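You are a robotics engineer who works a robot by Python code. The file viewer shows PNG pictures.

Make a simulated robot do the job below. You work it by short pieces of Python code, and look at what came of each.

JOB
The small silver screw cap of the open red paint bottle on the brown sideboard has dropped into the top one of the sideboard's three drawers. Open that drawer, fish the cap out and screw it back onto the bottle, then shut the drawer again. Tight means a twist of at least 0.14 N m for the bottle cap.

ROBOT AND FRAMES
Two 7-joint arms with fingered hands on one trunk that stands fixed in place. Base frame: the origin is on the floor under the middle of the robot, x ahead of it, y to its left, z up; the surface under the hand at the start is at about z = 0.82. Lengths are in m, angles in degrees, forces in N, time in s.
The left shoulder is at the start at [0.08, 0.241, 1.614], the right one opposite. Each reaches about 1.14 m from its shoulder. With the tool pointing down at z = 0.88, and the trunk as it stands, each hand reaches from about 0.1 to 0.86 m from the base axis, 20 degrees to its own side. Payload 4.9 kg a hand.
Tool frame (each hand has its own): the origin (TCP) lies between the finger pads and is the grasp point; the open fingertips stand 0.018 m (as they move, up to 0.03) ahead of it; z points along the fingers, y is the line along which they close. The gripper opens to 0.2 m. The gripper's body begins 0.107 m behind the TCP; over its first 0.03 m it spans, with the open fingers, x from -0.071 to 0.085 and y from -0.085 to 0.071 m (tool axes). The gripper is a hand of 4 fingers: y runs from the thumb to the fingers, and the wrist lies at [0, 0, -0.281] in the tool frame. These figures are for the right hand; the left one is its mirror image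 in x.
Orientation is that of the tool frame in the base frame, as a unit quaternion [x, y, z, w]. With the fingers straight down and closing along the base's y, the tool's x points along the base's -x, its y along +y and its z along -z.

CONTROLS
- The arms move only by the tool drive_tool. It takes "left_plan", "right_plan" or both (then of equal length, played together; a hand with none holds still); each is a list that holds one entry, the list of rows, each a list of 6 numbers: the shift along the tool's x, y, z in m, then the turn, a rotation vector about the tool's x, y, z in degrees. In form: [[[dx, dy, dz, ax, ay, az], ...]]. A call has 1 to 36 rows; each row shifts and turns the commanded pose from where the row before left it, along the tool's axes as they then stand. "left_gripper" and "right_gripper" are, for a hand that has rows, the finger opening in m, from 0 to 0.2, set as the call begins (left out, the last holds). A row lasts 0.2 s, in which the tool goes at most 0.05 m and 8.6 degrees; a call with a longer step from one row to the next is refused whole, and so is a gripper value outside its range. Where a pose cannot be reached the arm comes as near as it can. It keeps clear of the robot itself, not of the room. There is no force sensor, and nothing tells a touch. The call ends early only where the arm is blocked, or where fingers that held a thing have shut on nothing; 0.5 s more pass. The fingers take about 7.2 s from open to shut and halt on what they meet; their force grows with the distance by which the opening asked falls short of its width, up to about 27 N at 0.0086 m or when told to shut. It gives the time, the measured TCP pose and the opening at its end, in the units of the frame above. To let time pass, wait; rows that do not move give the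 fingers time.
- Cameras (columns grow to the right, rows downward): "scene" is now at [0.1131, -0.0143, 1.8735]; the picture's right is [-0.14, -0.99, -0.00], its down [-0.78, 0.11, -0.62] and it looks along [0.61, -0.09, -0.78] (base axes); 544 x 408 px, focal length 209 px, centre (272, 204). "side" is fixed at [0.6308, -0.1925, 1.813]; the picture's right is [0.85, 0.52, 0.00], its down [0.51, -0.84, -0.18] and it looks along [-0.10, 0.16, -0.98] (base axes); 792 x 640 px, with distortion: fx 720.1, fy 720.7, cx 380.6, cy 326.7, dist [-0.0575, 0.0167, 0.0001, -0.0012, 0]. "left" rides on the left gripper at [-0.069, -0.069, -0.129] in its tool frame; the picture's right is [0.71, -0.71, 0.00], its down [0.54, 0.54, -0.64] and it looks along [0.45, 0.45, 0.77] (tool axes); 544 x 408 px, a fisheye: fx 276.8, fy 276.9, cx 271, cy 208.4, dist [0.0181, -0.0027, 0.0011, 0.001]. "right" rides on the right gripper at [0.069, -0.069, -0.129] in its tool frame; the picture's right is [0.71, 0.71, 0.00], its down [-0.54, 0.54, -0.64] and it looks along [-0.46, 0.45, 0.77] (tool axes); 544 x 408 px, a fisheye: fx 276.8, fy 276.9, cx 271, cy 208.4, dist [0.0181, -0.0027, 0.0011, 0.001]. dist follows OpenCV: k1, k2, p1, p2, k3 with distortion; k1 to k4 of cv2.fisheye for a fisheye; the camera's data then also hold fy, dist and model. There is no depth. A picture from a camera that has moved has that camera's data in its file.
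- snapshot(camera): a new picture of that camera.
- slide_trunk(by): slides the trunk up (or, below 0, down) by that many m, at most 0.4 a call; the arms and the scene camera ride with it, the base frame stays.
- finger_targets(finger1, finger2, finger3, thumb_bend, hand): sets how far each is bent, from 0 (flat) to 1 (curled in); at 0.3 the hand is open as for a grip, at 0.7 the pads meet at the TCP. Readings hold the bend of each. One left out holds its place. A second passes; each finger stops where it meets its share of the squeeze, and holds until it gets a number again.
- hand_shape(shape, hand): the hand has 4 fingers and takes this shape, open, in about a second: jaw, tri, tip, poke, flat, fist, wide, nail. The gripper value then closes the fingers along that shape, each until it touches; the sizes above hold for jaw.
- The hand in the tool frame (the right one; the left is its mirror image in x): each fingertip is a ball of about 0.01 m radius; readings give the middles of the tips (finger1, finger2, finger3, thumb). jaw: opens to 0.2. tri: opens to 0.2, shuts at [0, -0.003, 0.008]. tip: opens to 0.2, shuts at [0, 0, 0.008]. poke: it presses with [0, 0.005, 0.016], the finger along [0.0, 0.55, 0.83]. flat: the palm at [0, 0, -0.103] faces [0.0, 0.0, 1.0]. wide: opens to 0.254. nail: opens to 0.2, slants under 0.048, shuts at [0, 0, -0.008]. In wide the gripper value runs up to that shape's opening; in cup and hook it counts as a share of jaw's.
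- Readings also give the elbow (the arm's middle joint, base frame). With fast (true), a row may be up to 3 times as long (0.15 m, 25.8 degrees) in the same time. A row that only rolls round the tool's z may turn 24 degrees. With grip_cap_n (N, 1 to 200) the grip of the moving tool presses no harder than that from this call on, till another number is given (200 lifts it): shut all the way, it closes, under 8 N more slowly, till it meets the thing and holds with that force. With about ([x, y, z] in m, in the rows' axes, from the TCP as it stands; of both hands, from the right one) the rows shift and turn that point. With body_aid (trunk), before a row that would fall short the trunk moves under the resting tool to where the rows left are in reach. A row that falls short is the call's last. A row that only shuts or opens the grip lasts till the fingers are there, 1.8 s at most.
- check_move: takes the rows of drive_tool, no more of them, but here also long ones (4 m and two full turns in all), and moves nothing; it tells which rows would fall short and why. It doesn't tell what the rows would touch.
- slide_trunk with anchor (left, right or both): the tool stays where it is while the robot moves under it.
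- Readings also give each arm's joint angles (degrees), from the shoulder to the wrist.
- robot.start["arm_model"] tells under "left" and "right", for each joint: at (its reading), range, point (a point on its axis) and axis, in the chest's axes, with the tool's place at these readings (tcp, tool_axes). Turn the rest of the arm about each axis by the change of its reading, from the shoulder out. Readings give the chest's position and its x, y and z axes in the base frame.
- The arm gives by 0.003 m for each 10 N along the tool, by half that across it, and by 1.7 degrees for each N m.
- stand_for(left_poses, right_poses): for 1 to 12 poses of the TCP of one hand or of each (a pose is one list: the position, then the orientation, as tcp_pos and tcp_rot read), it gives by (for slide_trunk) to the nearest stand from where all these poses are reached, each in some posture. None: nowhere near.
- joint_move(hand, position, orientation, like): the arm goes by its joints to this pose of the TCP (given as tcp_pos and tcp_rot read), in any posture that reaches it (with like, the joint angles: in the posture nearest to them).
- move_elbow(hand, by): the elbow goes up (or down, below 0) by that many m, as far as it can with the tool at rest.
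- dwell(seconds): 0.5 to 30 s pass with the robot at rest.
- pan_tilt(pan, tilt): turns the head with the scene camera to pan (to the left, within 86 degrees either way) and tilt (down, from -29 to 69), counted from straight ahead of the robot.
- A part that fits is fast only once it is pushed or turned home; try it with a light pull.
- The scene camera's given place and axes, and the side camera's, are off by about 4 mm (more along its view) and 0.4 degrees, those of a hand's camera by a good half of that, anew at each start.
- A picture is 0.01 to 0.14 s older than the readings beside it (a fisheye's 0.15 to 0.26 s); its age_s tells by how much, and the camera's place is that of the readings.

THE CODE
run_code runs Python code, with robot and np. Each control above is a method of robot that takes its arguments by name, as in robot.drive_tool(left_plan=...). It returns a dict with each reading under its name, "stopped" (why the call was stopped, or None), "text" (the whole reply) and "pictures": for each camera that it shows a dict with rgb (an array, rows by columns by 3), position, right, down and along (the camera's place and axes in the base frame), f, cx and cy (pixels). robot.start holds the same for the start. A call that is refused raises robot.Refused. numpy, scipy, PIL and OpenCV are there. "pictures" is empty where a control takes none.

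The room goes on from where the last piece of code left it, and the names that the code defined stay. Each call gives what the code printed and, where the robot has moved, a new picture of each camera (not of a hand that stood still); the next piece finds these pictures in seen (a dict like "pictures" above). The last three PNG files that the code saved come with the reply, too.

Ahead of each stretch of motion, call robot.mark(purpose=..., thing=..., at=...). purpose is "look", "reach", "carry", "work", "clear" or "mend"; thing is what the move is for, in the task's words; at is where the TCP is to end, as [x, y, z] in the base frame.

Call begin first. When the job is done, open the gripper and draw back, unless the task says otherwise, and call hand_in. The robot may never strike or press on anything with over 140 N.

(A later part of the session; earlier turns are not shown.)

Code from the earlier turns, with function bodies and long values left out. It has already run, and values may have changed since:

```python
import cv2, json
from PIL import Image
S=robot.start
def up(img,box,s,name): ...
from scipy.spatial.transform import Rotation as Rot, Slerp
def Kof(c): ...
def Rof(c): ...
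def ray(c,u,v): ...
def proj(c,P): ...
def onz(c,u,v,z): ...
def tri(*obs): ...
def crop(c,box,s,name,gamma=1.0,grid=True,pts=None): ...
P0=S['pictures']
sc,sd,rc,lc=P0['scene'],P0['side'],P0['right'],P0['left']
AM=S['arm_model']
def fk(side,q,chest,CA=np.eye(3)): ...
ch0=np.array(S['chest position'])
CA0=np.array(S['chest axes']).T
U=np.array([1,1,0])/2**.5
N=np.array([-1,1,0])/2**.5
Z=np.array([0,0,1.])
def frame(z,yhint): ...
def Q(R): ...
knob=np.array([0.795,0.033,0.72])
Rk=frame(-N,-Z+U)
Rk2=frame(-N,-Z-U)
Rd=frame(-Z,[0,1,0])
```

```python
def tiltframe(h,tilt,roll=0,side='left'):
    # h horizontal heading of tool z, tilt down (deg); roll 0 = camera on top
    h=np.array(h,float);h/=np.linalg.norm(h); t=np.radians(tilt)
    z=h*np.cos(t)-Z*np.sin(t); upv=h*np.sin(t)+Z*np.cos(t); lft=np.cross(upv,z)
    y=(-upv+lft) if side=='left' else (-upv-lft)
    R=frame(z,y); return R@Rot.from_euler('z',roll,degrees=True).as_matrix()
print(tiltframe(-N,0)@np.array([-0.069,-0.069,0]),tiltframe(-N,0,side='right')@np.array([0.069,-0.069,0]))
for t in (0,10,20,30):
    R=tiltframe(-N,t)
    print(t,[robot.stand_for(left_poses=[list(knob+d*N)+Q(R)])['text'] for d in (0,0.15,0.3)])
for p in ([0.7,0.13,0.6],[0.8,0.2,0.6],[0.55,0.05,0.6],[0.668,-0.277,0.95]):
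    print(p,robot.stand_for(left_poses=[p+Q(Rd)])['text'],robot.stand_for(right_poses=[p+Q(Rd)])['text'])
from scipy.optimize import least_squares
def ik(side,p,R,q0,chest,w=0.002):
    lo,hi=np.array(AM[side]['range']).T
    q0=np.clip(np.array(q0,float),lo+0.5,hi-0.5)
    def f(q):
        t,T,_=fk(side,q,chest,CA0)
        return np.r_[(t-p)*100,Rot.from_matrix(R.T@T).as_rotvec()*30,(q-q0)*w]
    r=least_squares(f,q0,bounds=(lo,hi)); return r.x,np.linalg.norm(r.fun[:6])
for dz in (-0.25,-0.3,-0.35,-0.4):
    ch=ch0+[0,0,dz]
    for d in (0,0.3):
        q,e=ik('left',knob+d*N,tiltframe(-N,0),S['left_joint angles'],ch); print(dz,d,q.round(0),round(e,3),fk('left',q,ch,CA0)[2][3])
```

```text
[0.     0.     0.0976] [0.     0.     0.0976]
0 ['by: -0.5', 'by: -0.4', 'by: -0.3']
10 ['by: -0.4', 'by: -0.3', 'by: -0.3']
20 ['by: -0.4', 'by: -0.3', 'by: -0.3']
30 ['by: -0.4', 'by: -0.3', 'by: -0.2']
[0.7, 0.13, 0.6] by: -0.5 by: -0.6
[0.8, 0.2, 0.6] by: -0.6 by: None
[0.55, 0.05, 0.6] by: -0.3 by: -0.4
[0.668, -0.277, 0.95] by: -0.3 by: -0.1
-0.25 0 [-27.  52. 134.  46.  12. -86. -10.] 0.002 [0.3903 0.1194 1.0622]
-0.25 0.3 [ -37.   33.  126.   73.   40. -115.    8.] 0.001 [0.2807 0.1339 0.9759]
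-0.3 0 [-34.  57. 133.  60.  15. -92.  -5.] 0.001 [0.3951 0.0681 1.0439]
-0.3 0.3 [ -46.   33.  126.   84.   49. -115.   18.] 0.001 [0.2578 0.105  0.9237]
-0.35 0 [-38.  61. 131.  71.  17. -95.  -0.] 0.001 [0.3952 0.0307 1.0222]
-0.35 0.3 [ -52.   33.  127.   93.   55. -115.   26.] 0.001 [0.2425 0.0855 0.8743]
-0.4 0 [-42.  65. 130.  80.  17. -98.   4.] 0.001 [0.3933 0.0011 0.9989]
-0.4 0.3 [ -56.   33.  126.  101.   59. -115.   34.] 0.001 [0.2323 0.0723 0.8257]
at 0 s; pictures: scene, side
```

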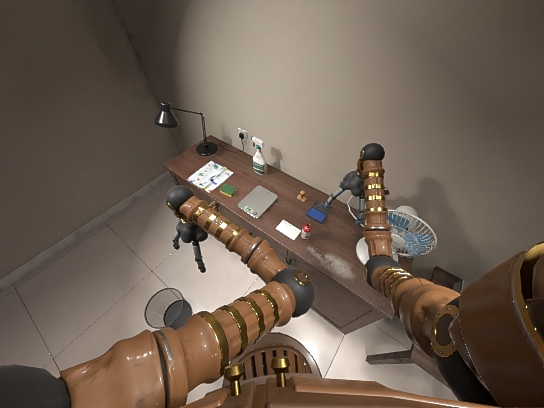

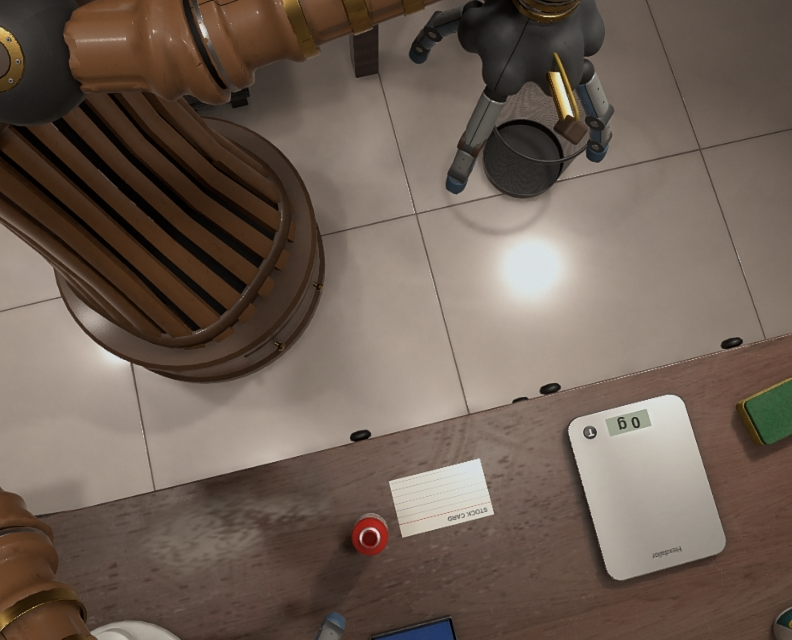

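```python
def ik_sw(side,p,R,sw,chest,q0):
    # sw: swivel, 0 = elbow down, + = outward
    sh=fk(side,q0,chest,CA0)[2][1]; w=np.array(p)-0.281*R[:,2]
    a=w-sh; L=np.linalg.norm(a); a/=L; l1,l2=0.449,0.415
    x=(L*L+l1*l1-l2*l2)/(2*L); r=np.sqrt(max(l1*l1-x*x,0))
    dn=-Z+a*a[2]; dn/=np.linalg.norm(dn); o=np.cross(a,dn)*(1 if side=='left' else -1)
    e=sh+a*x+r*(dn*np.cos(np.radians(sw))+o*np.sin(np.radians(sw)))
    def f(q):
        t,T,P=fk(side,q,chest,CA0)
        return np.r_[(t-p)*100,Rot.from_matrix(R.T@T).as_rotvec()*30,(P[3]-e)*10]
    r=least_squares(f,np.array(q0,float)); q=(r.x+180)%360-180
    return q,e,np.linalg.norm(r.fun)
ch=ch0+[0,0,-0.3]
qL=[0,20,0,80,0,-60,0]
for name,p,R in [('pre',knob+0.12*N,tiltframe(-N,0)),('knob',knob,tiltframe(-N,0)),('pulled',knob+0.33*N,tiltframe(-N,0)),('cap',np.array([0.7,0.13,0.62]),Rd),('up',np.array([0.7,0.1,0.95]),Rd),('bottle',np.array([0.668,-0.277,0.97]),Rd)]:
    for sw in (0,30,60,90):
        q,e,err=ik_sw('left',p,R,sw,ch,qL); print(name,sw,q.round(0),e.round(2),round(err,2))
for name,p,R in [('stby',np.array([0.57,-0.28,0.98]),tiltframe([1,0,0],20,side='right')),('hold',np.array([0.65,-0.277,0.875]),tiltframe([1,0,0],20,side='right'))]:
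    for c in (ch0,ch):
      for sw in (0,30,60):
        q,e,err=ik_sw('right',p,R,sw,c,S['right_joint angles']); print(name,c[2].round(2),sw,q.round(0),e.round(2),round(err,2))
print(onz(sc,412,362,0.72),onz(sc,366,360,0.0))
```

```text
pre 0 [ 10.   1.  -0.  74. 100. -56.  27.] [0.13 0.25 0.87] 0.0
pre 30 [ 84.  17. -99.  74. 131. -39.  16.] [0.13 0.36 0.88] 0.0
pre 60 [  73.   34. -113.   74.  179.  -31.  -13.] [0.18 0.46 0.93] 0.0
pre 90 [  60.   49. -128.   74. -133.  -39.  -43.] [0.27 0.5  1.  ] 0.0
knob 0 [ -1.  12.  -0.  60. 108. -47.  20.] [0.22 0.24 0.88] 0.0
knob 30 [ 41.  21. -67.  60. 144. -34.   6.] [0.24 0.33 0.9 ] 0.0
knob 60 [  45.   35.  -97.   60. -166.  -31.  -22.] [0.29 0.39 0.94] 0.0
knob 90 [  39.   49. -119.   60. -123.  -40.  -44.] [0.35 0.41 1.  ] 0.0
pulled 0 [ 38.  -9.  -0.  84.  92. -84.  30.] [0.06 0.22 0.86] 0.0
pulled 30 [-38. -19.  52.  84. 115. -63.  25.] [0.   0.34 0.88] 0.0
pulled 60 [-64. -35.  52.  84. 146. -48.   9.] [0.01 0.47 0.93] 0.0
pulled 90 [ -83.  -49.   43.   84. -172.  -43.  -20.] [0.07 0.56 1.  ] 0.0
cap 0 [-10.  23.  -0.  70.   0. -93. 100.] [0.29 0.2  0.92] 0.0
cap 30 [ 22.  31. -54.  70.  25. -89. 117.] [0.33 0.3  0.94] 0.0
cap 60 [ 31.  47. -86.  70.  48. -79. 132.] [0.38 0.37 1.01] 0.0
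cap 90 [  28.   63. -110.   70.   69.  -64.  142.] [0.44 0.39 1.1 ] 0.0
up 0 [ -13.   37.   -0.   95.    0. -133.  103.] [0.38 0.17 0.98] 0.0
up 30 [  17.   45.  -44.   95.   37. -125.  131.] [0.41 0.31 1.02] 0.0
up 60 [  31.   64.  -73.   95.   64. -107.  147.] [0.45 0.41 1.13] 0.0
up 90 [ 33.  85. -95.  95.  84. -85. 153.] [0.48 0.45 1.27] 0.0
bottle 0 [ -41.   57.   -0.   60.    0. -117.  131.] [ 0.38 -0.02  1.1 ] 0.0
bottle 30 [ -25.   61.  -35.   60.   33. -112.  148.] [0.44 0.04 1.13] 0.0
bottle 60 [ -15.   72.  -65.   60.   62. -101.  159.] [0.49 0.09 1.19] 0.0
bottle 90 [-13.  86. -92.  60.  88. -86. 163.] [0.51 0.1  1.28] 0.0
stby 1.61 0 [-170.   27. -180.  106.   46.  -13.   87.] [-0.09 -0.21  1.2 ] 0.0
stby 1.61 30 [ -37.  -32.   22.  106.  -53.  -16. -156.] [-0.07 -0.38  1.21] 0.0
stby 1.61 60 [ -71.  -42.   30.  106.  -63.  -38. -127.] [ 0.01 -0.51  1.26] 0.0
stby 1.31 0 [-170.   23. -180.  146.   11.  -54.  125.] [-0.06 -0.22  0.89] 0.01
stby 1.31 30 [ 133.   34. -141.  146.   -5.  -52.  162.] [-0.05 -0.42  0.92] 0.01
stby 1.31 60 [ 104.   53. -131.  146.  -20.  -59. -163.] [ 0.02 -0.58  1.02] 0.01
hold 1.61 0 [-173.   13. -180.   80.  -69.    7. -158.] [ 0.02 -0.23  1.17] 0.0
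hold 1.61 30 [-58. -20.  39.  80.  87.  15.  68.] [ 0.04 -0.36  1.18] 0.0
hold 1.61 60 [-90. -33.  44.  80. 105.  34.  73.] [ 0.11 -0.46  1.22] 0.0
hold 1.31 0 [-173.   17. -180.  127.   10.  -40.  125.] [-0.01 -0.23  0.87] 0.0
hold 1.31 30 [ 123.   29. -136.  127.  -12.  -40.  169.] [-0.   -0.41  0.91] 0.0
hold 1.31 60 [  95.   48. -129.  127.  -27.  -50. -155.] [ 0.08 -0.56  1.  ] 0.0
[ 0.0508 -0.6261  0.72  ] [ 0.0692 -0.6875  0.    ]
at 0 s; pictures: none, as the robot has not moved
```

```python
last=S
def pose(side,r=None):
    r=r or last; return np.array(r[side+'_tcp_pos'],float),Rot.from_quat(r[side+'_tcp_rot']).as_matrix()
from scipy.ndimage import gaussian_filter1d
def path(wps,v=0.04,w=7.5,n=None,smooth=0.08,ease=True):
    # wps: list of (p,R), first is the start; returns dense list of poses, one per row
    Ps=np.array([p for p,R in wps]); Rs=Rot.from_matrix([R for p,R in wps])
    c=[max(np.linalg.norm(Ps[i+1]-Ps[i])/v,np.degrees((Rs[i].inv()*Rs[i+1]).magnitude())/w,1e-3) for i in range(len(wps)-1)]
    T=np.r_[0,np.cumsum(c)]; M=600; t=np.linspace(0,T[-1],M)
    P=np.c_[[np.interp(t,T,Ps[:,k]) for k in range(3)]].T; q=Slerp(T,Rs)(t).as_quat()
    for i in range(1,M):
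        if q[i]@q[i-1]<0:q[i]=-q[i]
    X=np.c_[P,q]
    if len(wps)>2 and smooth>0:
        Xe=np.r_[2*X[0]-X[:0:-1],X,2*X[-1]-X[-2::-1]]; X=gaussian_filter1d(Xe,smooth*M,axis=0)[M-1:2*M-1]
    if n is None: n=int(np.ceil(T[-1]))+(2 if ease else 0)
    wt=np.ones(n)
    if ease and n>=5: wt[0]=wt[-1]=0.35; wt[1]=wt[-2]=0.75
    s=np.cumsum(wt)/wt.sum()
    Y=np.c_[[np.interp(s*T[-1],t,X[:,k]) for k in range(7)]].T
    return [wps[0]]+[(y[:3],Rot.from_quat(y[3:]).as_matrix()) for y in Y]
def rows(ps):
    return [np.r_[R0.T@(p1-p0),Rot.from_matrix(R0.T@R1).as_rotvec(degrees=True)].round(6).tolist() for (p0,R0),(p1,R1) in zip(ps[:-1],ps[1:])]
def show(r,sides=('left','right')):
    print('t',r['time'],'stopped',r['stopped'],'chest',r.get('chest position'))
    for s in sides:
        print(s,r[s+'_tcp_pos'],r[s+'_tcp_rot'],'w',r[s+'_gripper_width'],'\n  q',r[s+'_joint angles'],'elbow',r[s+'_elbow'],'\n  tips',r[s+'_fingertips'],r[s+'_bend'])
for ro in (90,-90): print(ro,tiltframe([1,0,0],30,ro,'right')@np.array([0.069,-0.069,0]))
pR,RR=pose('right')
Rsb=tiltframe([1,0,0],30,90,'right')
mid=Slerp([0,1],Rot.from_matrix([RR,Rsb]))
wR=[(pR,RR),(np.array([0.69,-0.36,1.115]),mid(0.12).as_matrix()),(np.array([0.64,-0.285,1.10]),mid(0.65).as_matrix()),(np.array([0.585,-0.277,1.02]),Rsb)]
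psR=path(wR); print(len(psR)); print(robot.check_move(right_plan=[rows(psR)])['text'])
pL,RL=pose('left')
wL=[(pL,RL),(knob+0.12*N+0.3*Z,tiltframe(-N,0))]
psL=path(wL,n=len(psR)-1); print(robot.check_move(left_plan=[rows(psL)])['text'])
# clearance of the right hand to the fan's rim and the bottle
fc=np.array([0.495,-0.625,1.1]); fa=np.array([0.615,0.789,0]); rim=np.array([fc+0.15*(np.cos(a)*fa+np.sin(a)*Z) for a in np.linspace(0,6.28,60)])
hp=np.array([[0.11,0,0.008],[0,0.11,0.008],[-0.11,0,0.008],[0,-0.11,0.008],[0.069,-0.069,-0.129],[0,0,-0.15],[0,0,-0.281]])
for p,R in psR:
    W=p+hp@R.T; print(p.round(3),np.linalg.norm(W[:,None]-rim[None],axis=2).min(1).round(2),np.linalg.norm(W-[0.668,-0.277,0.94],axis=1).min().round(3))
```

```text
90 [ 0.     -0.0976  0.    ]
-90 [0.     0.0976 0.    ]
15
every row is in reach
right fingertips at the last pose, as now bent (base frame): [[0.553, -0.353, 0.95], [0.554, -0.199, 0.95], [0.631, -0.199, 1.083], [0.631, -0.353, 1.084]]
every row is in reach
left fingertips at the last pose, as now bent (base frame): [[0.77, 0.168, 1.099], [0.77, 0.167, 0.943], [0.66, 0.057, 0.943], [0.66, 0.058, 1.099]]
[ 0.672 -0.457  1.097] [0.06 0.18 0.2  0.1  0.05 0.14 0.22] 0.164
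[ 0.674 -0.444  1.099] [0.07 0.19 0.21 0.1  0.05 0.15 0.23] 0.161
[ 0.679 -0.418  1.104] [0.09 0.22 0.22 0.1  0.07 0.16 0.24] 0.157
[ 0.684 -0.386  1.109] [0.11 0.25 0.24 0.11 0.09 0.19 0.26] 0.157
[ 0.683 -0.36   1.112] [0.13 0.27 0.26 0.12 0.11 0.21 0.28] 0.158
[ 0.677 -0.343  1.111] [0.14 0.28 0.27 0.12 0.12 0.22 0.29] 0.156
[ 0.669 -0.329  1.109] [0.15 0.29 0.28 0.13 0.13 0.22 0.29] 0.153
[ 0.66  -0.316  1.106] [0.16 0.3  0.29 0.14 0.14 0.23 0.3 ] 0.151
[ 0.651 -0.303  1.103] [0.16 0.31 0.29 0.15 0.15 0.24 0.3 ] 0.151
[ 0.642 -0.292  1.096] [0.17 0.31 0.3  0.15 0.15 0.25 0.31] 0.149
[ 0.629 -0.285  1.083] [0.17 0.32 0.31 0.16 0.16 0.25 0.31] 0.143
[ 0.616 -0.282  1.064] [0.18 0.32 0.31 0.16 0.16 0.25 0.32] 0.136
[ 0.601 -0.279  1.043] [0.18 0.33 0.31 0.16 0.17 0.26 0.33] 0.134
[ 0.59  -0.278  1.027] [0.18 0.33 0.31 0.16 0.17 0.26 0.33] 0.137
[ 0.585 -0.277  1.02 ] [0.19 0.33 0.31 0.16 0.17 0.26 0.34] 0.139
at 0 s; pictures: scene, side
```

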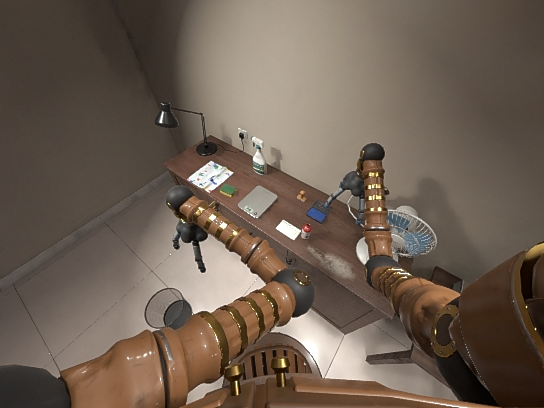

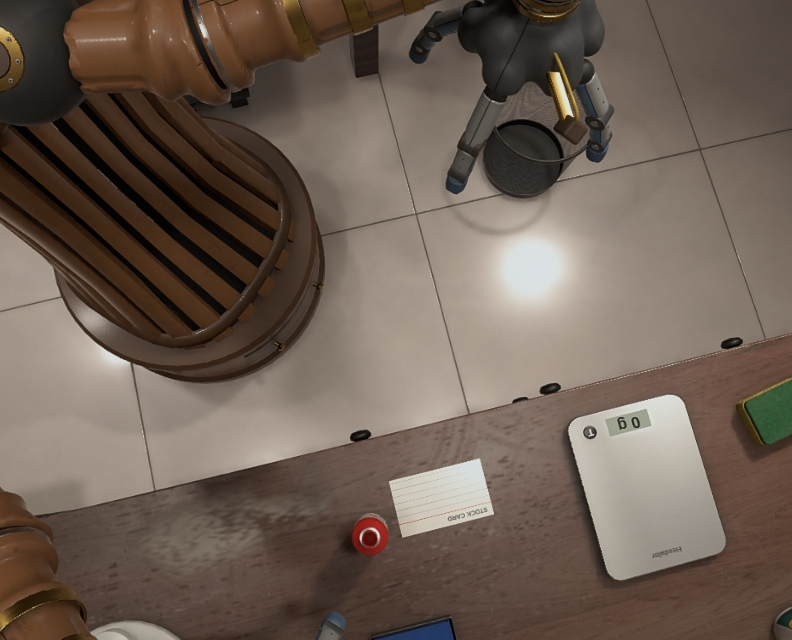

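```python
Rk=tiltframe(-N,0)
pre=knob+0.12*N
q,e,err=ik_sw('left',knob+0.2*N+0.03*Z,Rk,15,ch,[20,10,-20,74,110,-50,25]); print(q.round(0),e)
q=[35,8,-35,80,112,-55,25]
robot.mark(purpose='reach',thing='top drawer',at=pre.tolist())
last=robot.joint_move(hand='left',position=(knob+0.18*N+0.33*Z).tolist(),orientation=Q(Rk),like=q); show(last,['left'])
pL,RL=pose('left'); pR,RR=pose('right')
wR[0]=(pR,RR); psR=path(wR,n=16); psL=path([(pL,RL),(pre+0.3*Z,Rk)],n=16)
print(robot.check_move(left_plan=[rows(psL)],right_plan=[rows(psR)])['text'])
robot.mark(purpose='reach',thing='red paint bottle',at=wR[-1][0].tolist())
last=robot.drive_tool(left_plan=[rows(psL)],right_plan=[rows(psR)],left_gripper=0.07,right_gripper=0.11); show(last)
```

```text
[-46. -11.  54.  85. 107. -54.  31.] [0.063  0.3065 0.8691]
t 8.0 stopped None chest [0.0043, -0.0016, 1.6137]
left [0.6689, 0.1586, 1.0479] [0.002, 0.708, -0.498, 0.501] w 0.1997 
  q [38.6, -4.9, -19.4, 84.4, 93.4, -64.4, 33.1] elbow [0.0903, 0.23, 1.1655] 
  tips [[-0.1095, 0.0008, 0.0078], [-0.001, 0.1101, 0.0085], [0.1096, 0.0, 0.0081], [0.0001, -0.1104, 0.0076]] [0.3, 0.3, 0.3, 0.3]
every row is in reach
left fingertips at the last pose, as now bent (base frame): [[0.77, 0.169, 1.099], [0.769, 0.168, 0.944], [0.659, 0.058, 0.945], [0.66, 0.059, 1.1]]
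right fingertips at the last pose, as now bent (base frame): [[0.554, -0.353, 0.95], [0.554, -0.199, 0.95], [0.631, -0.199, 1.083], [0.631, -0.354, 1.084]]
t 14.8 stopped None chest [0.0032, -0.0015, 1.6147]
left [0.7077, 0.1192, 1.0234] [0.0, 0.706, -0.501, 0.501] w 0.0711 
  q [34.2, 0.6, -24.2, 74.9, 100.6, -56.5, 27.1] elbow [0.1236, 0.2489, 1.1644] 
  tips [[-0.0434, 0.0, 0.0079], [0.0005, 0.0458, 0.0082], [0.0442, -0.0002, 0.008], [0.0001, -0.0454, 0.0083]] [0.56, 0.56, 0.56, 0.56]
right [0.5868, -0.2782, 1.0222] [-0.332, 0.8, -0.192, 0.461] w 0.1101 
  q [89.5, 53.5, -142.6, 116.9, -34.5, -52.4, -45.6] elbow [0.1074, -0.5819, 1.3217] 
  tips [[0.0654, 0.0003, 0.0078], [0.0003, 0.0647, 0.0081], [-0.0637, -0.0002, 0.0082], [-0.0005, -0.0649, 0.0084]] [0.48, 0.48, 0.48, 0.48]
at 15 s; pictures: scene, right, left, side
```

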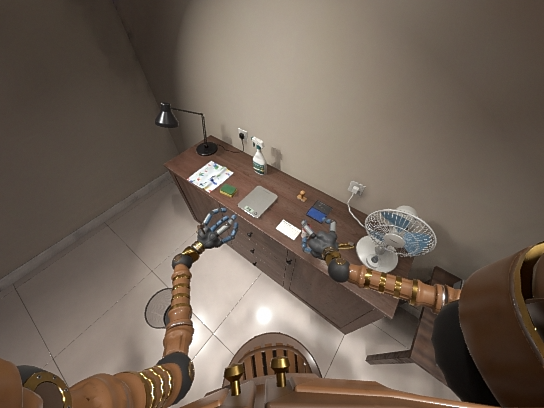

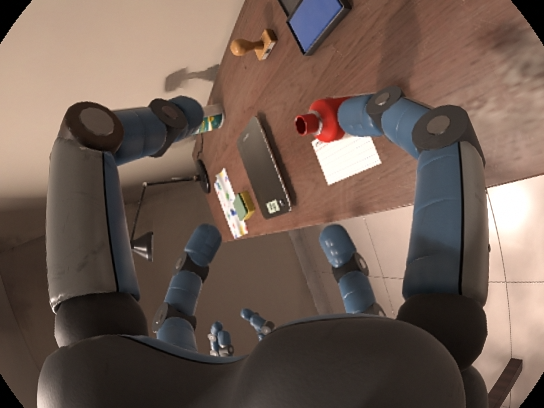

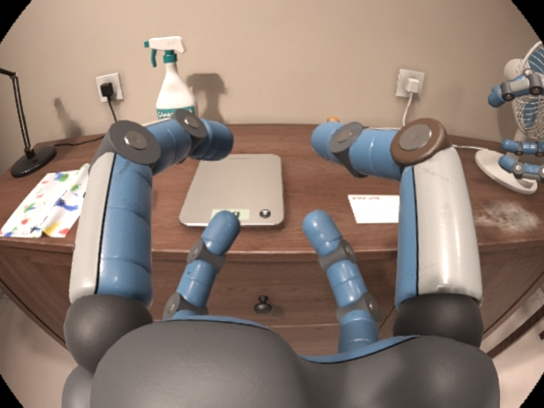

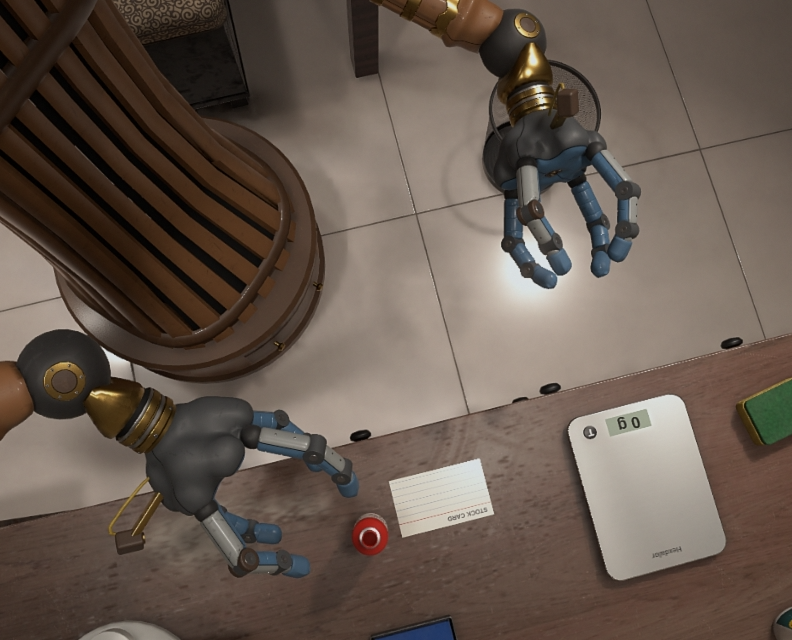

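```python
P1=dict(seen); r1=last
crop(P1['scene'],(200,190,320,300),9,'a.png',gamma=0.6)
crop(P1['left'],(150,230,390,370),5,'b.png',gamma=0.6)
crop(P1['left'],(464,20,544,220),5,'c.png',gamma=0.8)
print('fanbase',onz(P1['scene'],377,253,0.83),onz(P1['left'],507,172,0.83))
print(onz(P1['scene'],394,242,1.1))
```

```text
fanbase [ 0.5169 -0.6397  0.83  ] [ 0.5145 -0.6035  0.83  ]
[ 0.448  -0.5689  1.1   ]
at 15 s; pictures: a.png, b.png, c.png
```

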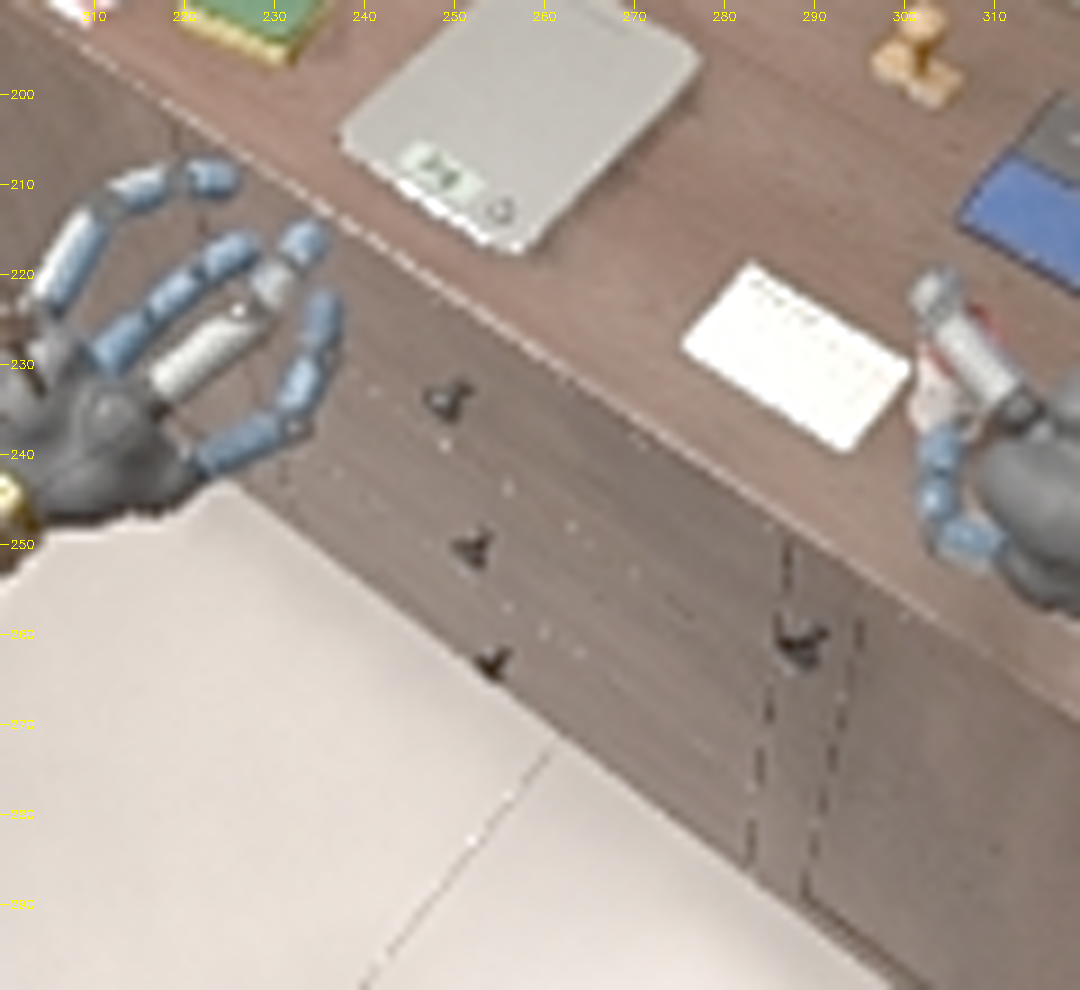

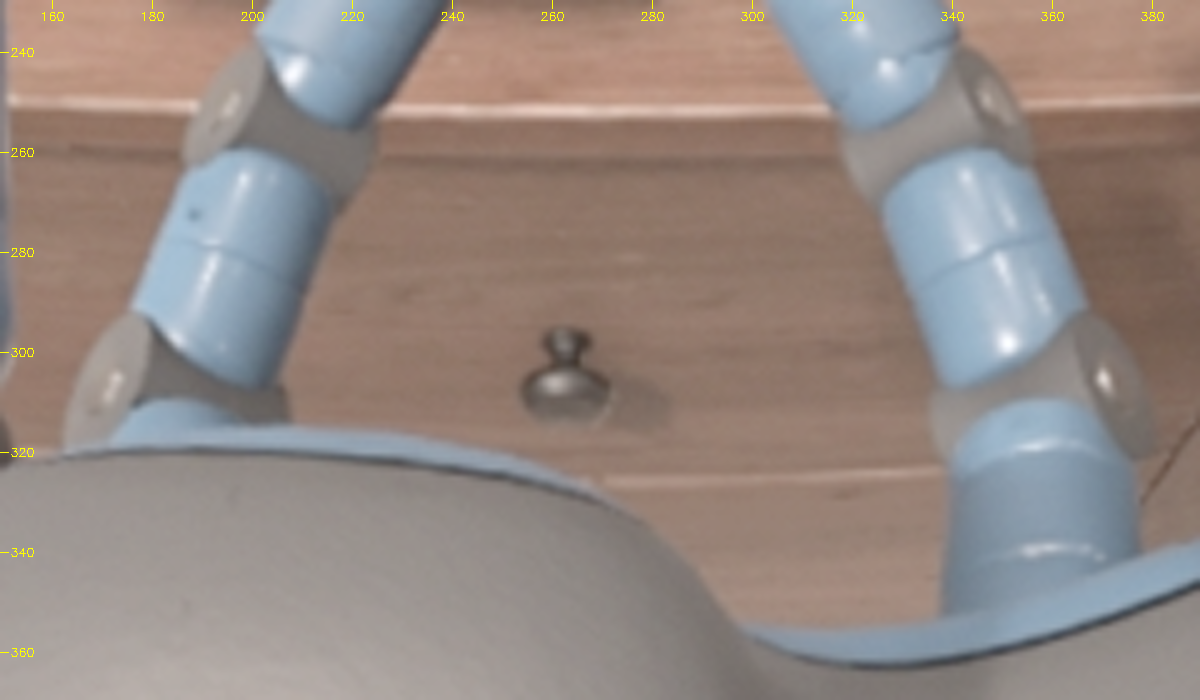

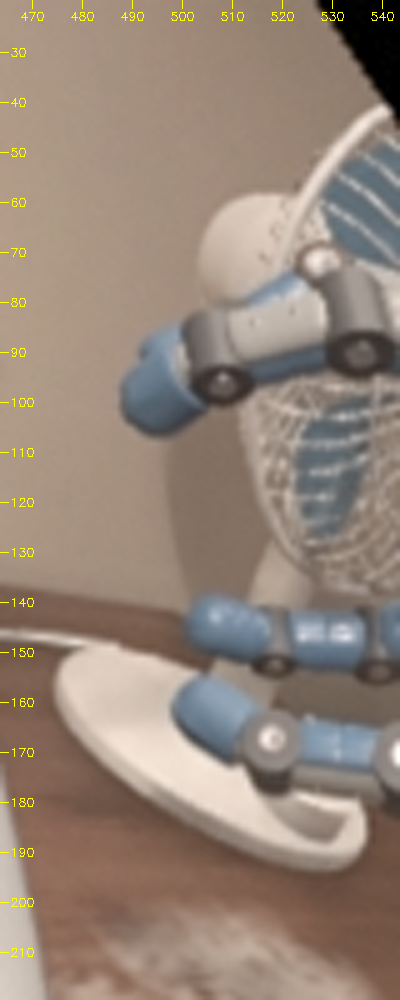

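```python
print(tri((P1['left'],262.5,308),(P1['side'],549.7,388),(P1['scene'],249.3,234.3)),tri((P1['left'],262.5,308),(P1['side'],549.7,388)))
for sw in (60,80,100):
    print(ik_sw('right',*pose('right'),sw,ch,last['right_joint angles']))
robot.mark(purpose='reach',thing='top drawer',at=pre.tolist())
last=robot.slide_trunk(by=-0.3,anchor='right'); show(last)
```

```text
(array([0.804 , 0.041 , 0.6885]), [0.0065, 0.0043, 0.0089]) (array([0.8027, 0.0431, 0.6789]), [0.0017, 0.0017])
(array([  91.6839,   54.2377, -111.5329,  149.7526,    4.3688,  -75.6813,  -79.9567]), array([ 0.1072, -0.5958,  1.0394]), np.float64(0.006272138251886416))
(array([  83.4296,   71.3612, -115.062 ,  149.752 ,    2.1923,  -74.543 ,  -59.5421]), array([ 0.1642, -0.652 ,  1.1537]), np.float64(0.006550677251878473))
(array([  74.5902,   87.8344, -120.7955,  149.7514,   -0.2663,  -74.2125,  -39.0248]), array([ 0.2319, -0.6615,  1.2752]), np.float64(0.006670503427402352))
t 18.7 stopped None chest [0.0033, -0.0016, 1.3884]
left [0.708, 0.119, 0.7966] [0.0, 0.706, -0.501, 0.501] w 0.0711 
  q [36.0, 0.6, -26.1, 74.8, 100.7, -56.5, 27.1] elbow [0.125, 0.2493, 0.9431] 
  tips [[-0.0434, 0.0, 0.0079], [0.0005, 0.0458, 0.0082], [0.0442, -0.0002, 0.008], [0.0001, -0.0454, 0.0083]] [0.56, 0.56, 0.56, 0.56]
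right [0.5866, -0.2768, 1.0225] [-0.332, 0.8, -0.192, 0.461] w 0.1101 
  q [85.6, 67.0, -125.8, 144.1, -9.5, -69.5, -57.7] elbow [0.1456, -0.6382, 1.1921] 
  tips [[0.0654, 0.0003, 0.0078], [0.0003, 0.0647, 0.0081], [-0.0637, -0.0002, 0.0082], [-0.0005, -0.0649, 0.0084]] [0.48, 0.48, 0.48, 0.48]
at 19 s; pictures: scene, left, side
```

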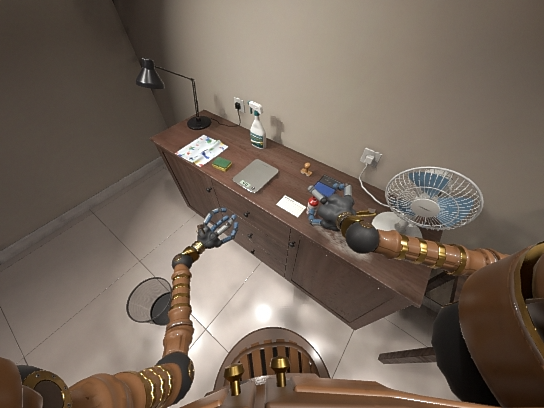

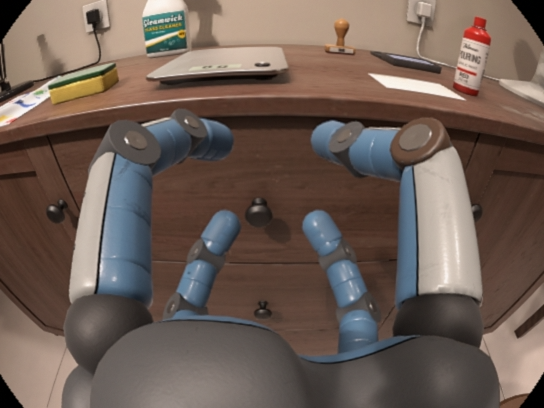

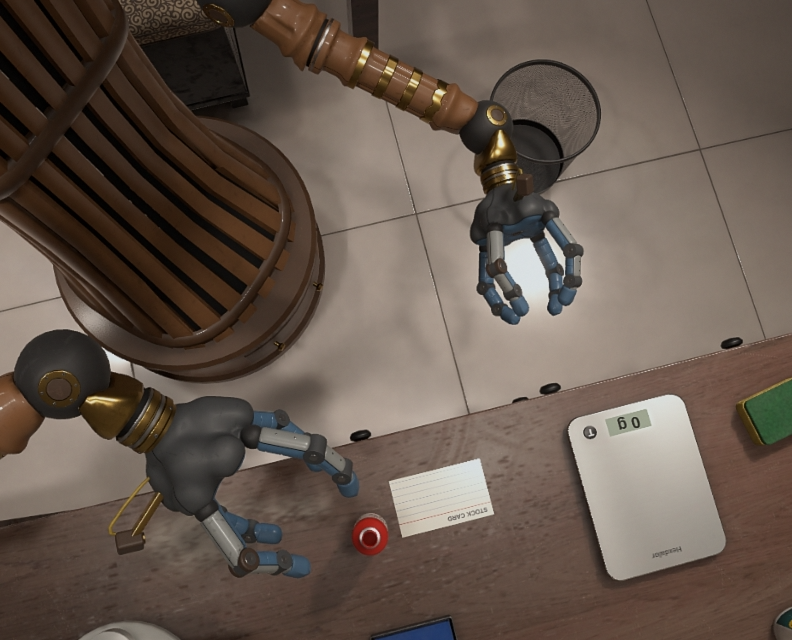

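```python
print(last['text'][:400])
P2=dict(seen); r2=last
crop(P2['left'],(228,180,288,240),12,'a.png',gamma=0.6)
crop(P2['left'],(430,5,520,105),10,'b.png')
crop(P1['right'],(280,85,370,160),10,'c.png')
```

```text
time: 18.7
left_tcp_pos: [0.708, 0.119, 0.7966]
left_tcp_rot: [0.0, 0.706, -0.501, 0.501]
left_gripper_width: 0.0711
left_shape: jaw
left_bend: [0.56, 0.56, 0.56, 0.56]
left_fingertips: [[-0.0434, 0.0, 0.0079], [0.0005, 0.0458, 0.0082], [0.0442, -0.0002, 0.008], [0.0001, -0.0454, 0.0083]]
left_joint angles: [36.0, 0.6, -26.1, 74.8, 100.7, -56.5, 27.1]
left_elbow: [0.125, 0.2493, 0.9431]
right_tcp_
at 19 s; pictures: a.png, b.png, c.png
```

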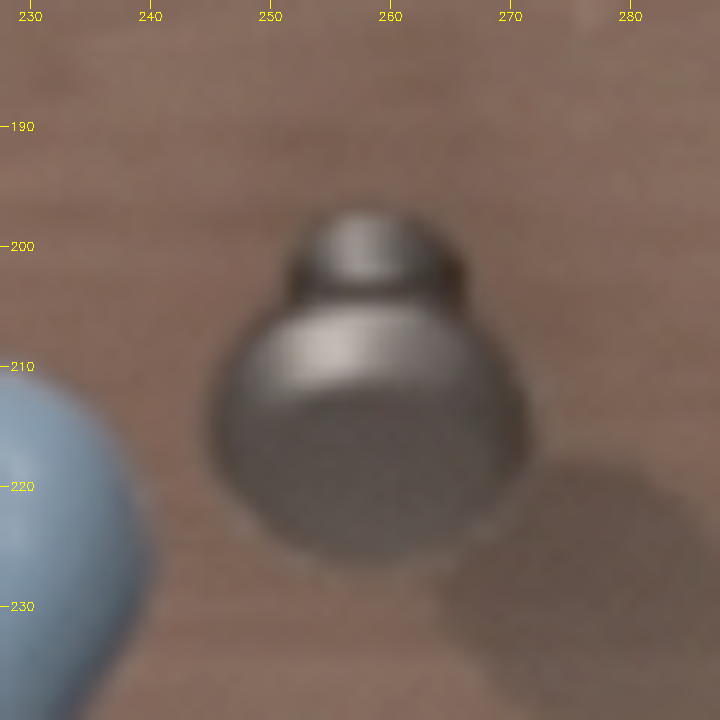

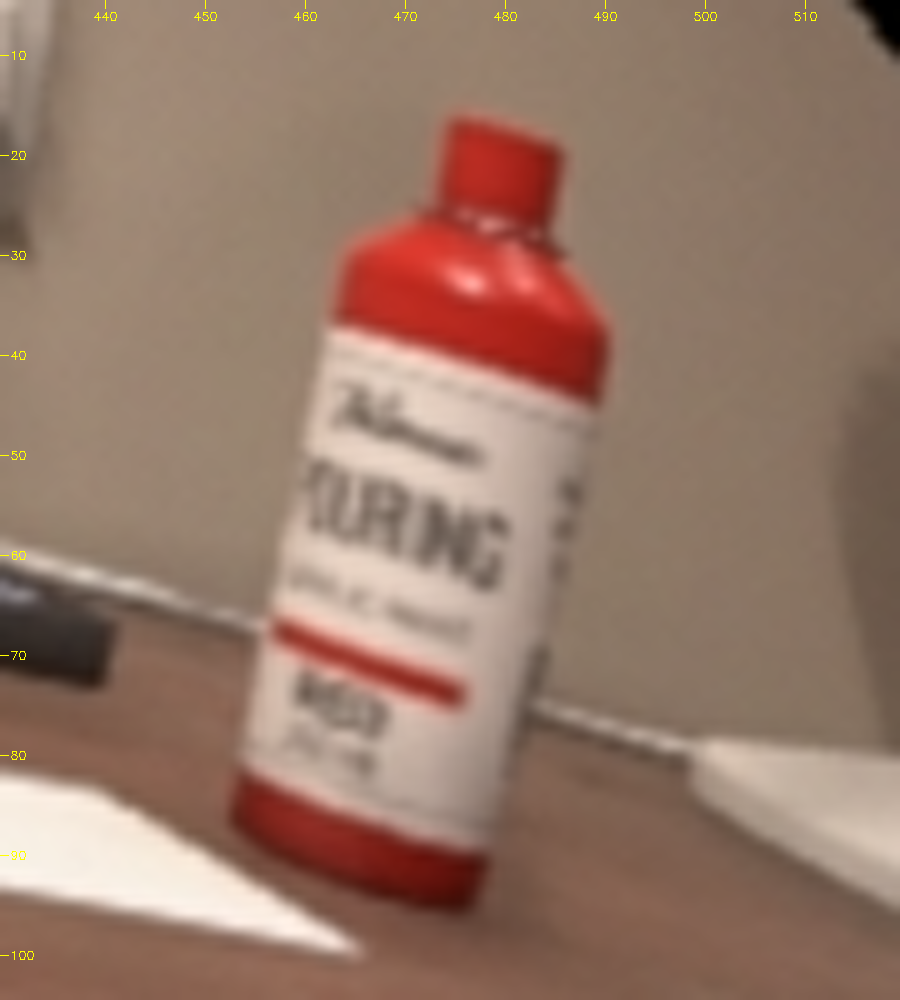

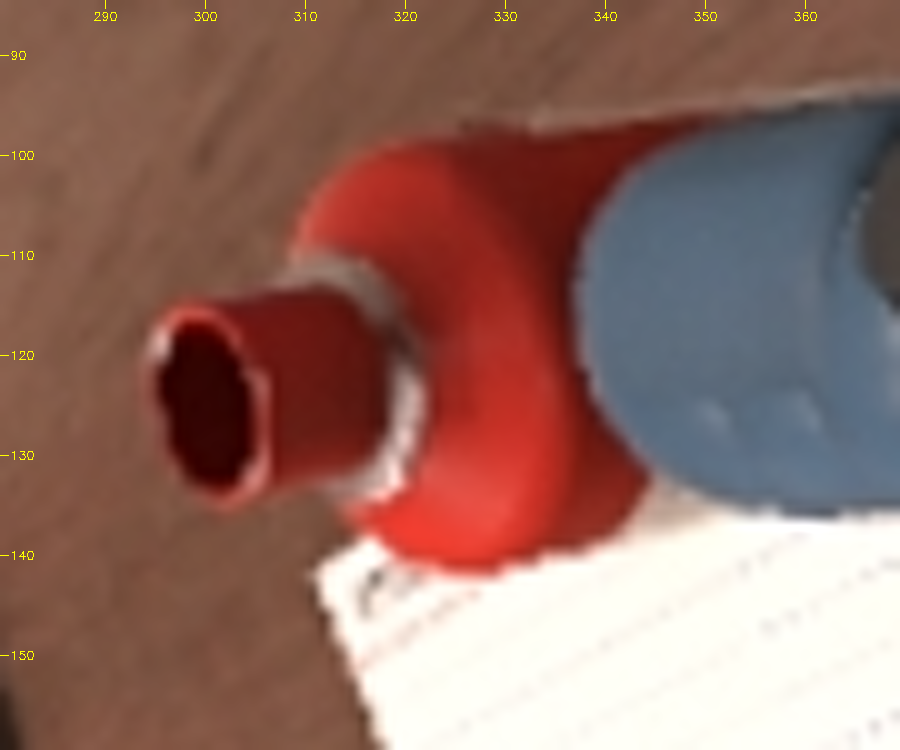

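```python
def sdz(p): return np.array([p@U,p@N,p[2]])
k1=tri((P1['left'],262.5,308),(P2['left'],258.2,215.8)); k2=tri((P1['side'],549.7,388),(P2['left'],258.2,215.8))
kb=tri((P1['left'],262.8,297.7),(P2['left'],258.8,203.2))
print(k1,sdz(k1[0]),k2,sdz(k2[0]),kb,sdz(kb[0]))
print('dia',27/276.8*np.linalg.norm(k1[0]-P2['left']['position']))
def onplane(c,u,v,n,d):
    o,r=ray(c,u,v); return o+r*(d-o@n)/(r@n)
df=kb[0]@N
for uv in [(262,262),(262,116),(48,137),(75,215)]: print(uv,sdz(onplane(P2['left'],*uv,N,df)))
print('mouth',tri((P0['right'],367.7,199.5),(P1['right'],300.2,125)),tri((P0['right'],367.7,199.5),(P1['right'],300.2,125),(P2['left'],480,17.5),(sd,369.3,538.2)), tri((P2['left'],480,17.5),(sd,369.3,538.2)))
nb=np.array([0.668,-0.277,0])-P2['left']['position']*[1,1,0]; nb/=np.linalg.norm(nb); db=nb@[0.668,-0.277,0]
for nm,uv in [('topL',(474,16)),('topR',(486,19.3)),('ringL',(471,25)),('ringR',(486,29.5)),('shL',(464,29.5)),('shR',(490.5,37)),('botL',(452.7,86)),('botR',(477.3,94))]: print(nm,onplane(P2['left'],*uv,nb,db))
```

```text
(array([0.8088, 0.0394, 0.6681]), [0.0002, 0.0002]) [ 0.5998 -0.5441  0.6681] (array([0.8025, 0.0437, 0.6745]), [0.0008, 0.0008]) [ 0.5983 -0.5365  0.6745] (array([0.8231, 0.0248, 0.6717]), [0.0002, 0.0002]) [ 0.5996 -0.5644  0.6717]
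dia 0.0334051258447129
(262, 262) [ 0.5978 -0.5644  0.5529]
(262, 116) [ 0.5933 -0.5644  0.7892]
(48, 137) [ 0.8806 -0.5644  0.7863]
(75, 215) [ 0.8964 -0.5644  0.6489]
mouth (array([ 0.6697, -0.2734,  0.9411]), [0.0014, 0.0014]) (array([ 0.6685, -0.2751,  0.9416]), [0.0008, 0.0025, 0.0015, 0.0022]) (array([ 0.6683, -0.2767,  0.9404]), [0.0012, 0.0012])
topL [ 0.679  -0.2758  0.9401]
topR [ 0.66   -0.2778  0.9405]
ringL [ 0.6813 -0.2756  0.9247]
ringR [ 0.6573 -0.2781  0.9248]
shL [ 0.6908 -0.2746  0.9145]
shR [ 0.6484 -0.2791  0.9156]
botL [ 0.6902 -0.2746  0.8195]
botR [ 0.6479 -0.2791  0.8208]
at 19 s; pictures: none, as the robot has not moved
```

```python
def W(s,d,z): return s*U+d*N+z*Z
knob=W(0.599,-0.540,0.671)
robot.mark(purpose='reach',thing='top drawer',at=knob.tolist())
last=robot.slide_trunk(by=-0.1); show(last)
ps=path([pose('left'),(knob+0.04*N,Rk)],v=0.025)
print(robot.check_move(left_plan=[rows(ps)])['text'])
last=robot.drive_tool(left_plan=[rows(ps)],left_gripper=0.056); show(last)
```

```text
t 20.5 stopped None chest [0.0031, -0.0018, 1.2882]
left [0.7077, 0.119, 0.698] [0.0, 0.706, -0.501, 0.501] w 0.0711 
  q [35.5, 0.6, -25.5, 74.9, 100.6, -56.5, 27.1] elbow [0.1238, 0.2522, 0.8432] 
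  tips [[-0.0434, 0.0, 0.0079], [0.0005, 0.0458, 0.0082], [0.0442, -0.0002, 0.008], [0.0001, -0.0454, 0.0083]] [0.56, 0.56, 0.56, 0.56]
right [0.5869, -0.2758, 0.9223] [-0.332, 0.8, -0.192, 0.461] w 0.1101 
  q [85.6, 67.0, -125.8, 144.0, -9.6, -69.4, -57.6] elbow [0.1427, -0.6384, 1.0877] 
  tips [[0.0654, 0.0003, 0.0078], [0.0003, 0.0647, 0.0081], [-0.0637, -0.0002, 0.0082], [-0.0005, -0.0649, 0.0084]] [0.48, 0.48, 0.48, 0.48]
every row is in reach
left fingertips at the last pose, as now bent (base frame): [[0.805, 0.086, 0.701], [0.806, 0.087, 0.638], [0.761, 0.042, 0.639], [0.761, 0.042, 0.702]]
t 22.2 stopped None chest [0.0033, -0.0011, 1.2889]
left [0.778, 0.0698, 0.6694] [-0.001, 0.708, -0.502, 0.497] w 0.056 
  q [24.1, 12.4, -28.6, 57.8, 117.2, -47.5, 15.9] elbow [0.2071, 0.2783, 0.8618] 
  tips [[-0.0374, -0.0008, 0.0079], [-0.0001, 0.0368, 0.0074], [0.0373, 0.0, 0.0085], [-0.0002, -0.0376, 0.0085]] [0.59, 0.59, 0.59, 0.59]
right [0.587, -0.276, 0.9218] [-0.332, 0.8, -0.192, 0.461] w 0.1101 
  q [85.6, 67.0, -125.9, 144.1, -9.7, -69.5, -57.6] elbow [0.1459, -0.6383, 1.0941] 
  tips [[0.0654, 0.0003, 0.0078], [0.0003, 0.0647, 0.0081], [-0.0637, -0.0002, 0.0082], [-0.0005, -0.0649, 0.0084]] [0.48, 0.48, 0.48, 0.48]
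at 22 s; pictures: scene, right, left, side
```

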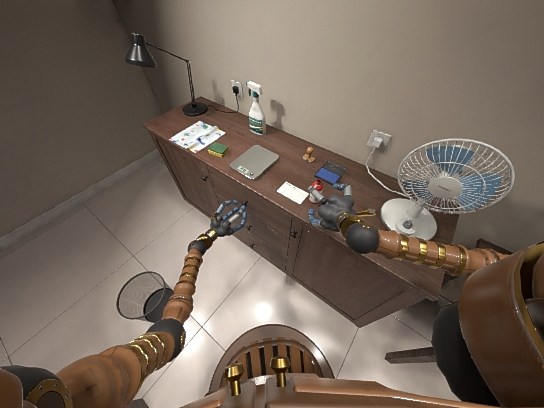

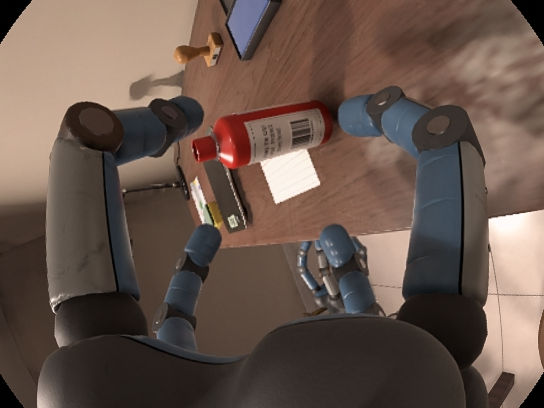

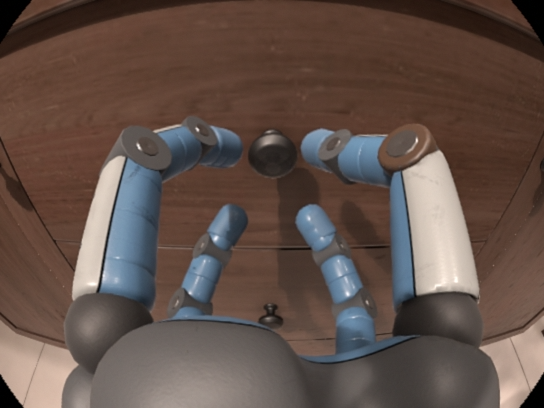

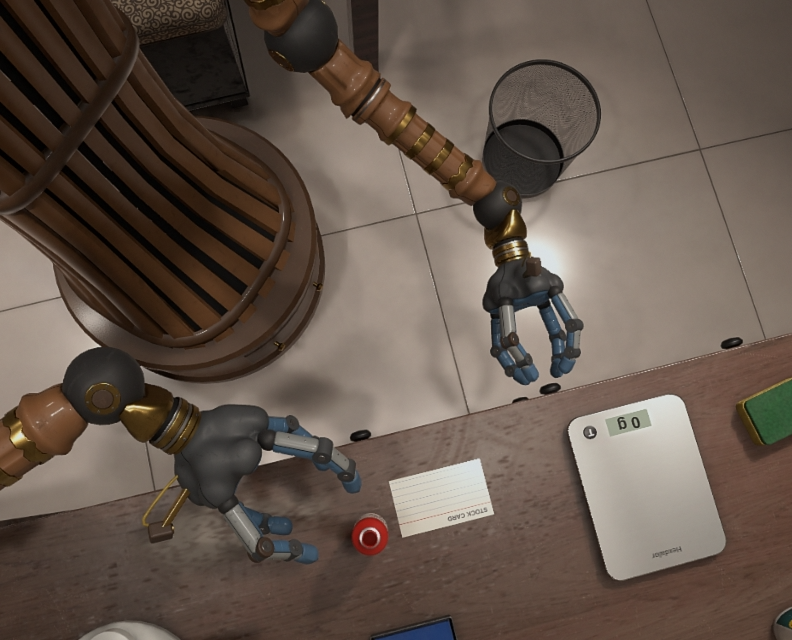

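```python
P3=dict(seen); r3=last
crop(P3['left'],(232,115,312,195),10,'a.png',gamma=0.6,pts=proj(P3['left'],[knob,W(0.599,-0.565,0.671)]))
k=tri((P1['left'],262.5,308),(P2['left'],258.2,215.8),(P3['left'],272.3,155.7)); print(k,sdz(k[0]))
k=tri((P1['side'],549.7,388),(P3['left'],272.3,155.7)); print(k,sdz(k[0]))
print(sdz(pose('left')[0]))
# drawer front: the gap line under the top drawer seen from three heights
for c,uv in ((P1['left'],(275,326)),(P2['left'],(271,262)),(P3['left'],(271,247.5))):
    print([sdz(onplane(c,*uv,N,d))[2].round(4) for d in (-0.56,-0.565,-0.57)])
```

```text
(array([0.8071, 0.041 , 0.6715]), [0.0004, 0.001, 0.0006]) [ 0.5997 -0.5417  0.6715]
(array([0.8028, 0.0439, 0.6747]), [0.0012, 0.0012]) [ 0.5987 -0.5366  0.6747]
[ 0.5995 -0.5008  0.6694]
[np.float64(0.5589), np.float64(0.5486), np.float64(0.5384)]
[np.float64(0.5585), np.float64(0.5523), np.float64(0.5461)]
[np.float64(0.5564), np.float64(0.5508), np.float64(0.5452)]
at 22 s; pictures: a.png
```

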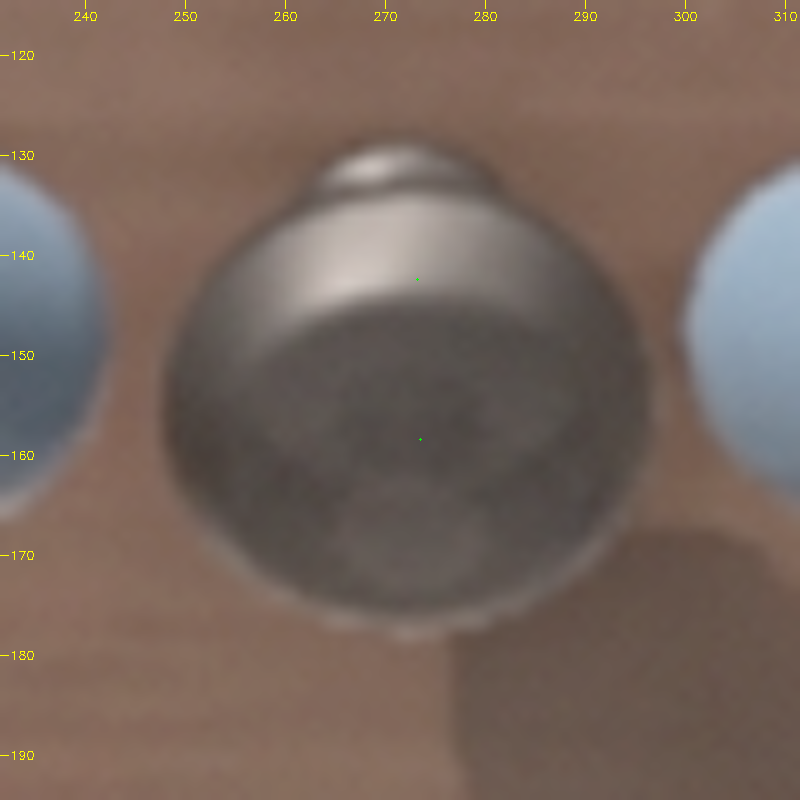

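```python
kg=W(0.5995,-0.541,0.672)
robot.mark(purpose='reach',thing='top drawer',at=kg.tolist())
ps=path([pose('left'),(kg,Rk)],n=5)
last=robot.drive_tool(left_plan=[rows(ps)],left_gripper=0.048); show(last,['left'])
last=robot.drive_tool(left_plan=[[[0]*6]],left_gripper=0.0,grip_cap_n=20); show(last,['left']); print(sdz(pose('left')[0]))
ps=path([pose('left'),(kg+0.32*N,Rk)],v=0.02)
print(robot.check_move(left_plan=[rows(ps)])['text'])
```

```text
t 23.7 stopped None chest [0.0035, -0.0012, 1.2888]
left [0.8053, 0.0426, 0.6727] [-0.003, 0.706, -0.5, 0.502] w 0.0477 
  q [17.5, 16.4, -27.4, 52.5, 124.0, -44.3, 11.1] elbow [0.2388, 0.2715, 0.8686] 
  tips [[-0.0354, -0.0005, 0.0093], [0.0004, 0.0327, 0.0083], [0.0327, 0.0003, 0.0084], [-0.0002, -0.0348, 0.0078]] [0.6, 0.61, 0.61, 0.6]
t 25.7 stopped None chest [0.0047, -0.0024, 1.2881]
left [0.8052, 0.0385, 0.6724] [-0.001, 0.706, -0.501, 0.501] w 0.0262 
  q [17.2, 16.6, -27.3, 52.2, 124.3, -44.5, 10.9] elbow [0.2433, 0.2693, 0.8701] 
  tips [[-0.0236, 0.0013, 0.0067], [0.0003, 0.0174, 0.0066], [0.0138, 0.0002, 0.0072], [0.0002, -0.0222, 0.007]] [0.65, 0.68, 0.69, 0.64]
[ 0.5966 -0.5421  0.6724]
every row is in reach
left fingertips at the last pose, as now bent (base frame): [[0.597, 0.278, 0.689], [0.593, 0.274, 0.661], [0.578, 0.258, 0.663], [0.574, 0.254, 0.688]]
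at 26 s; pictures: scene, left, side
```

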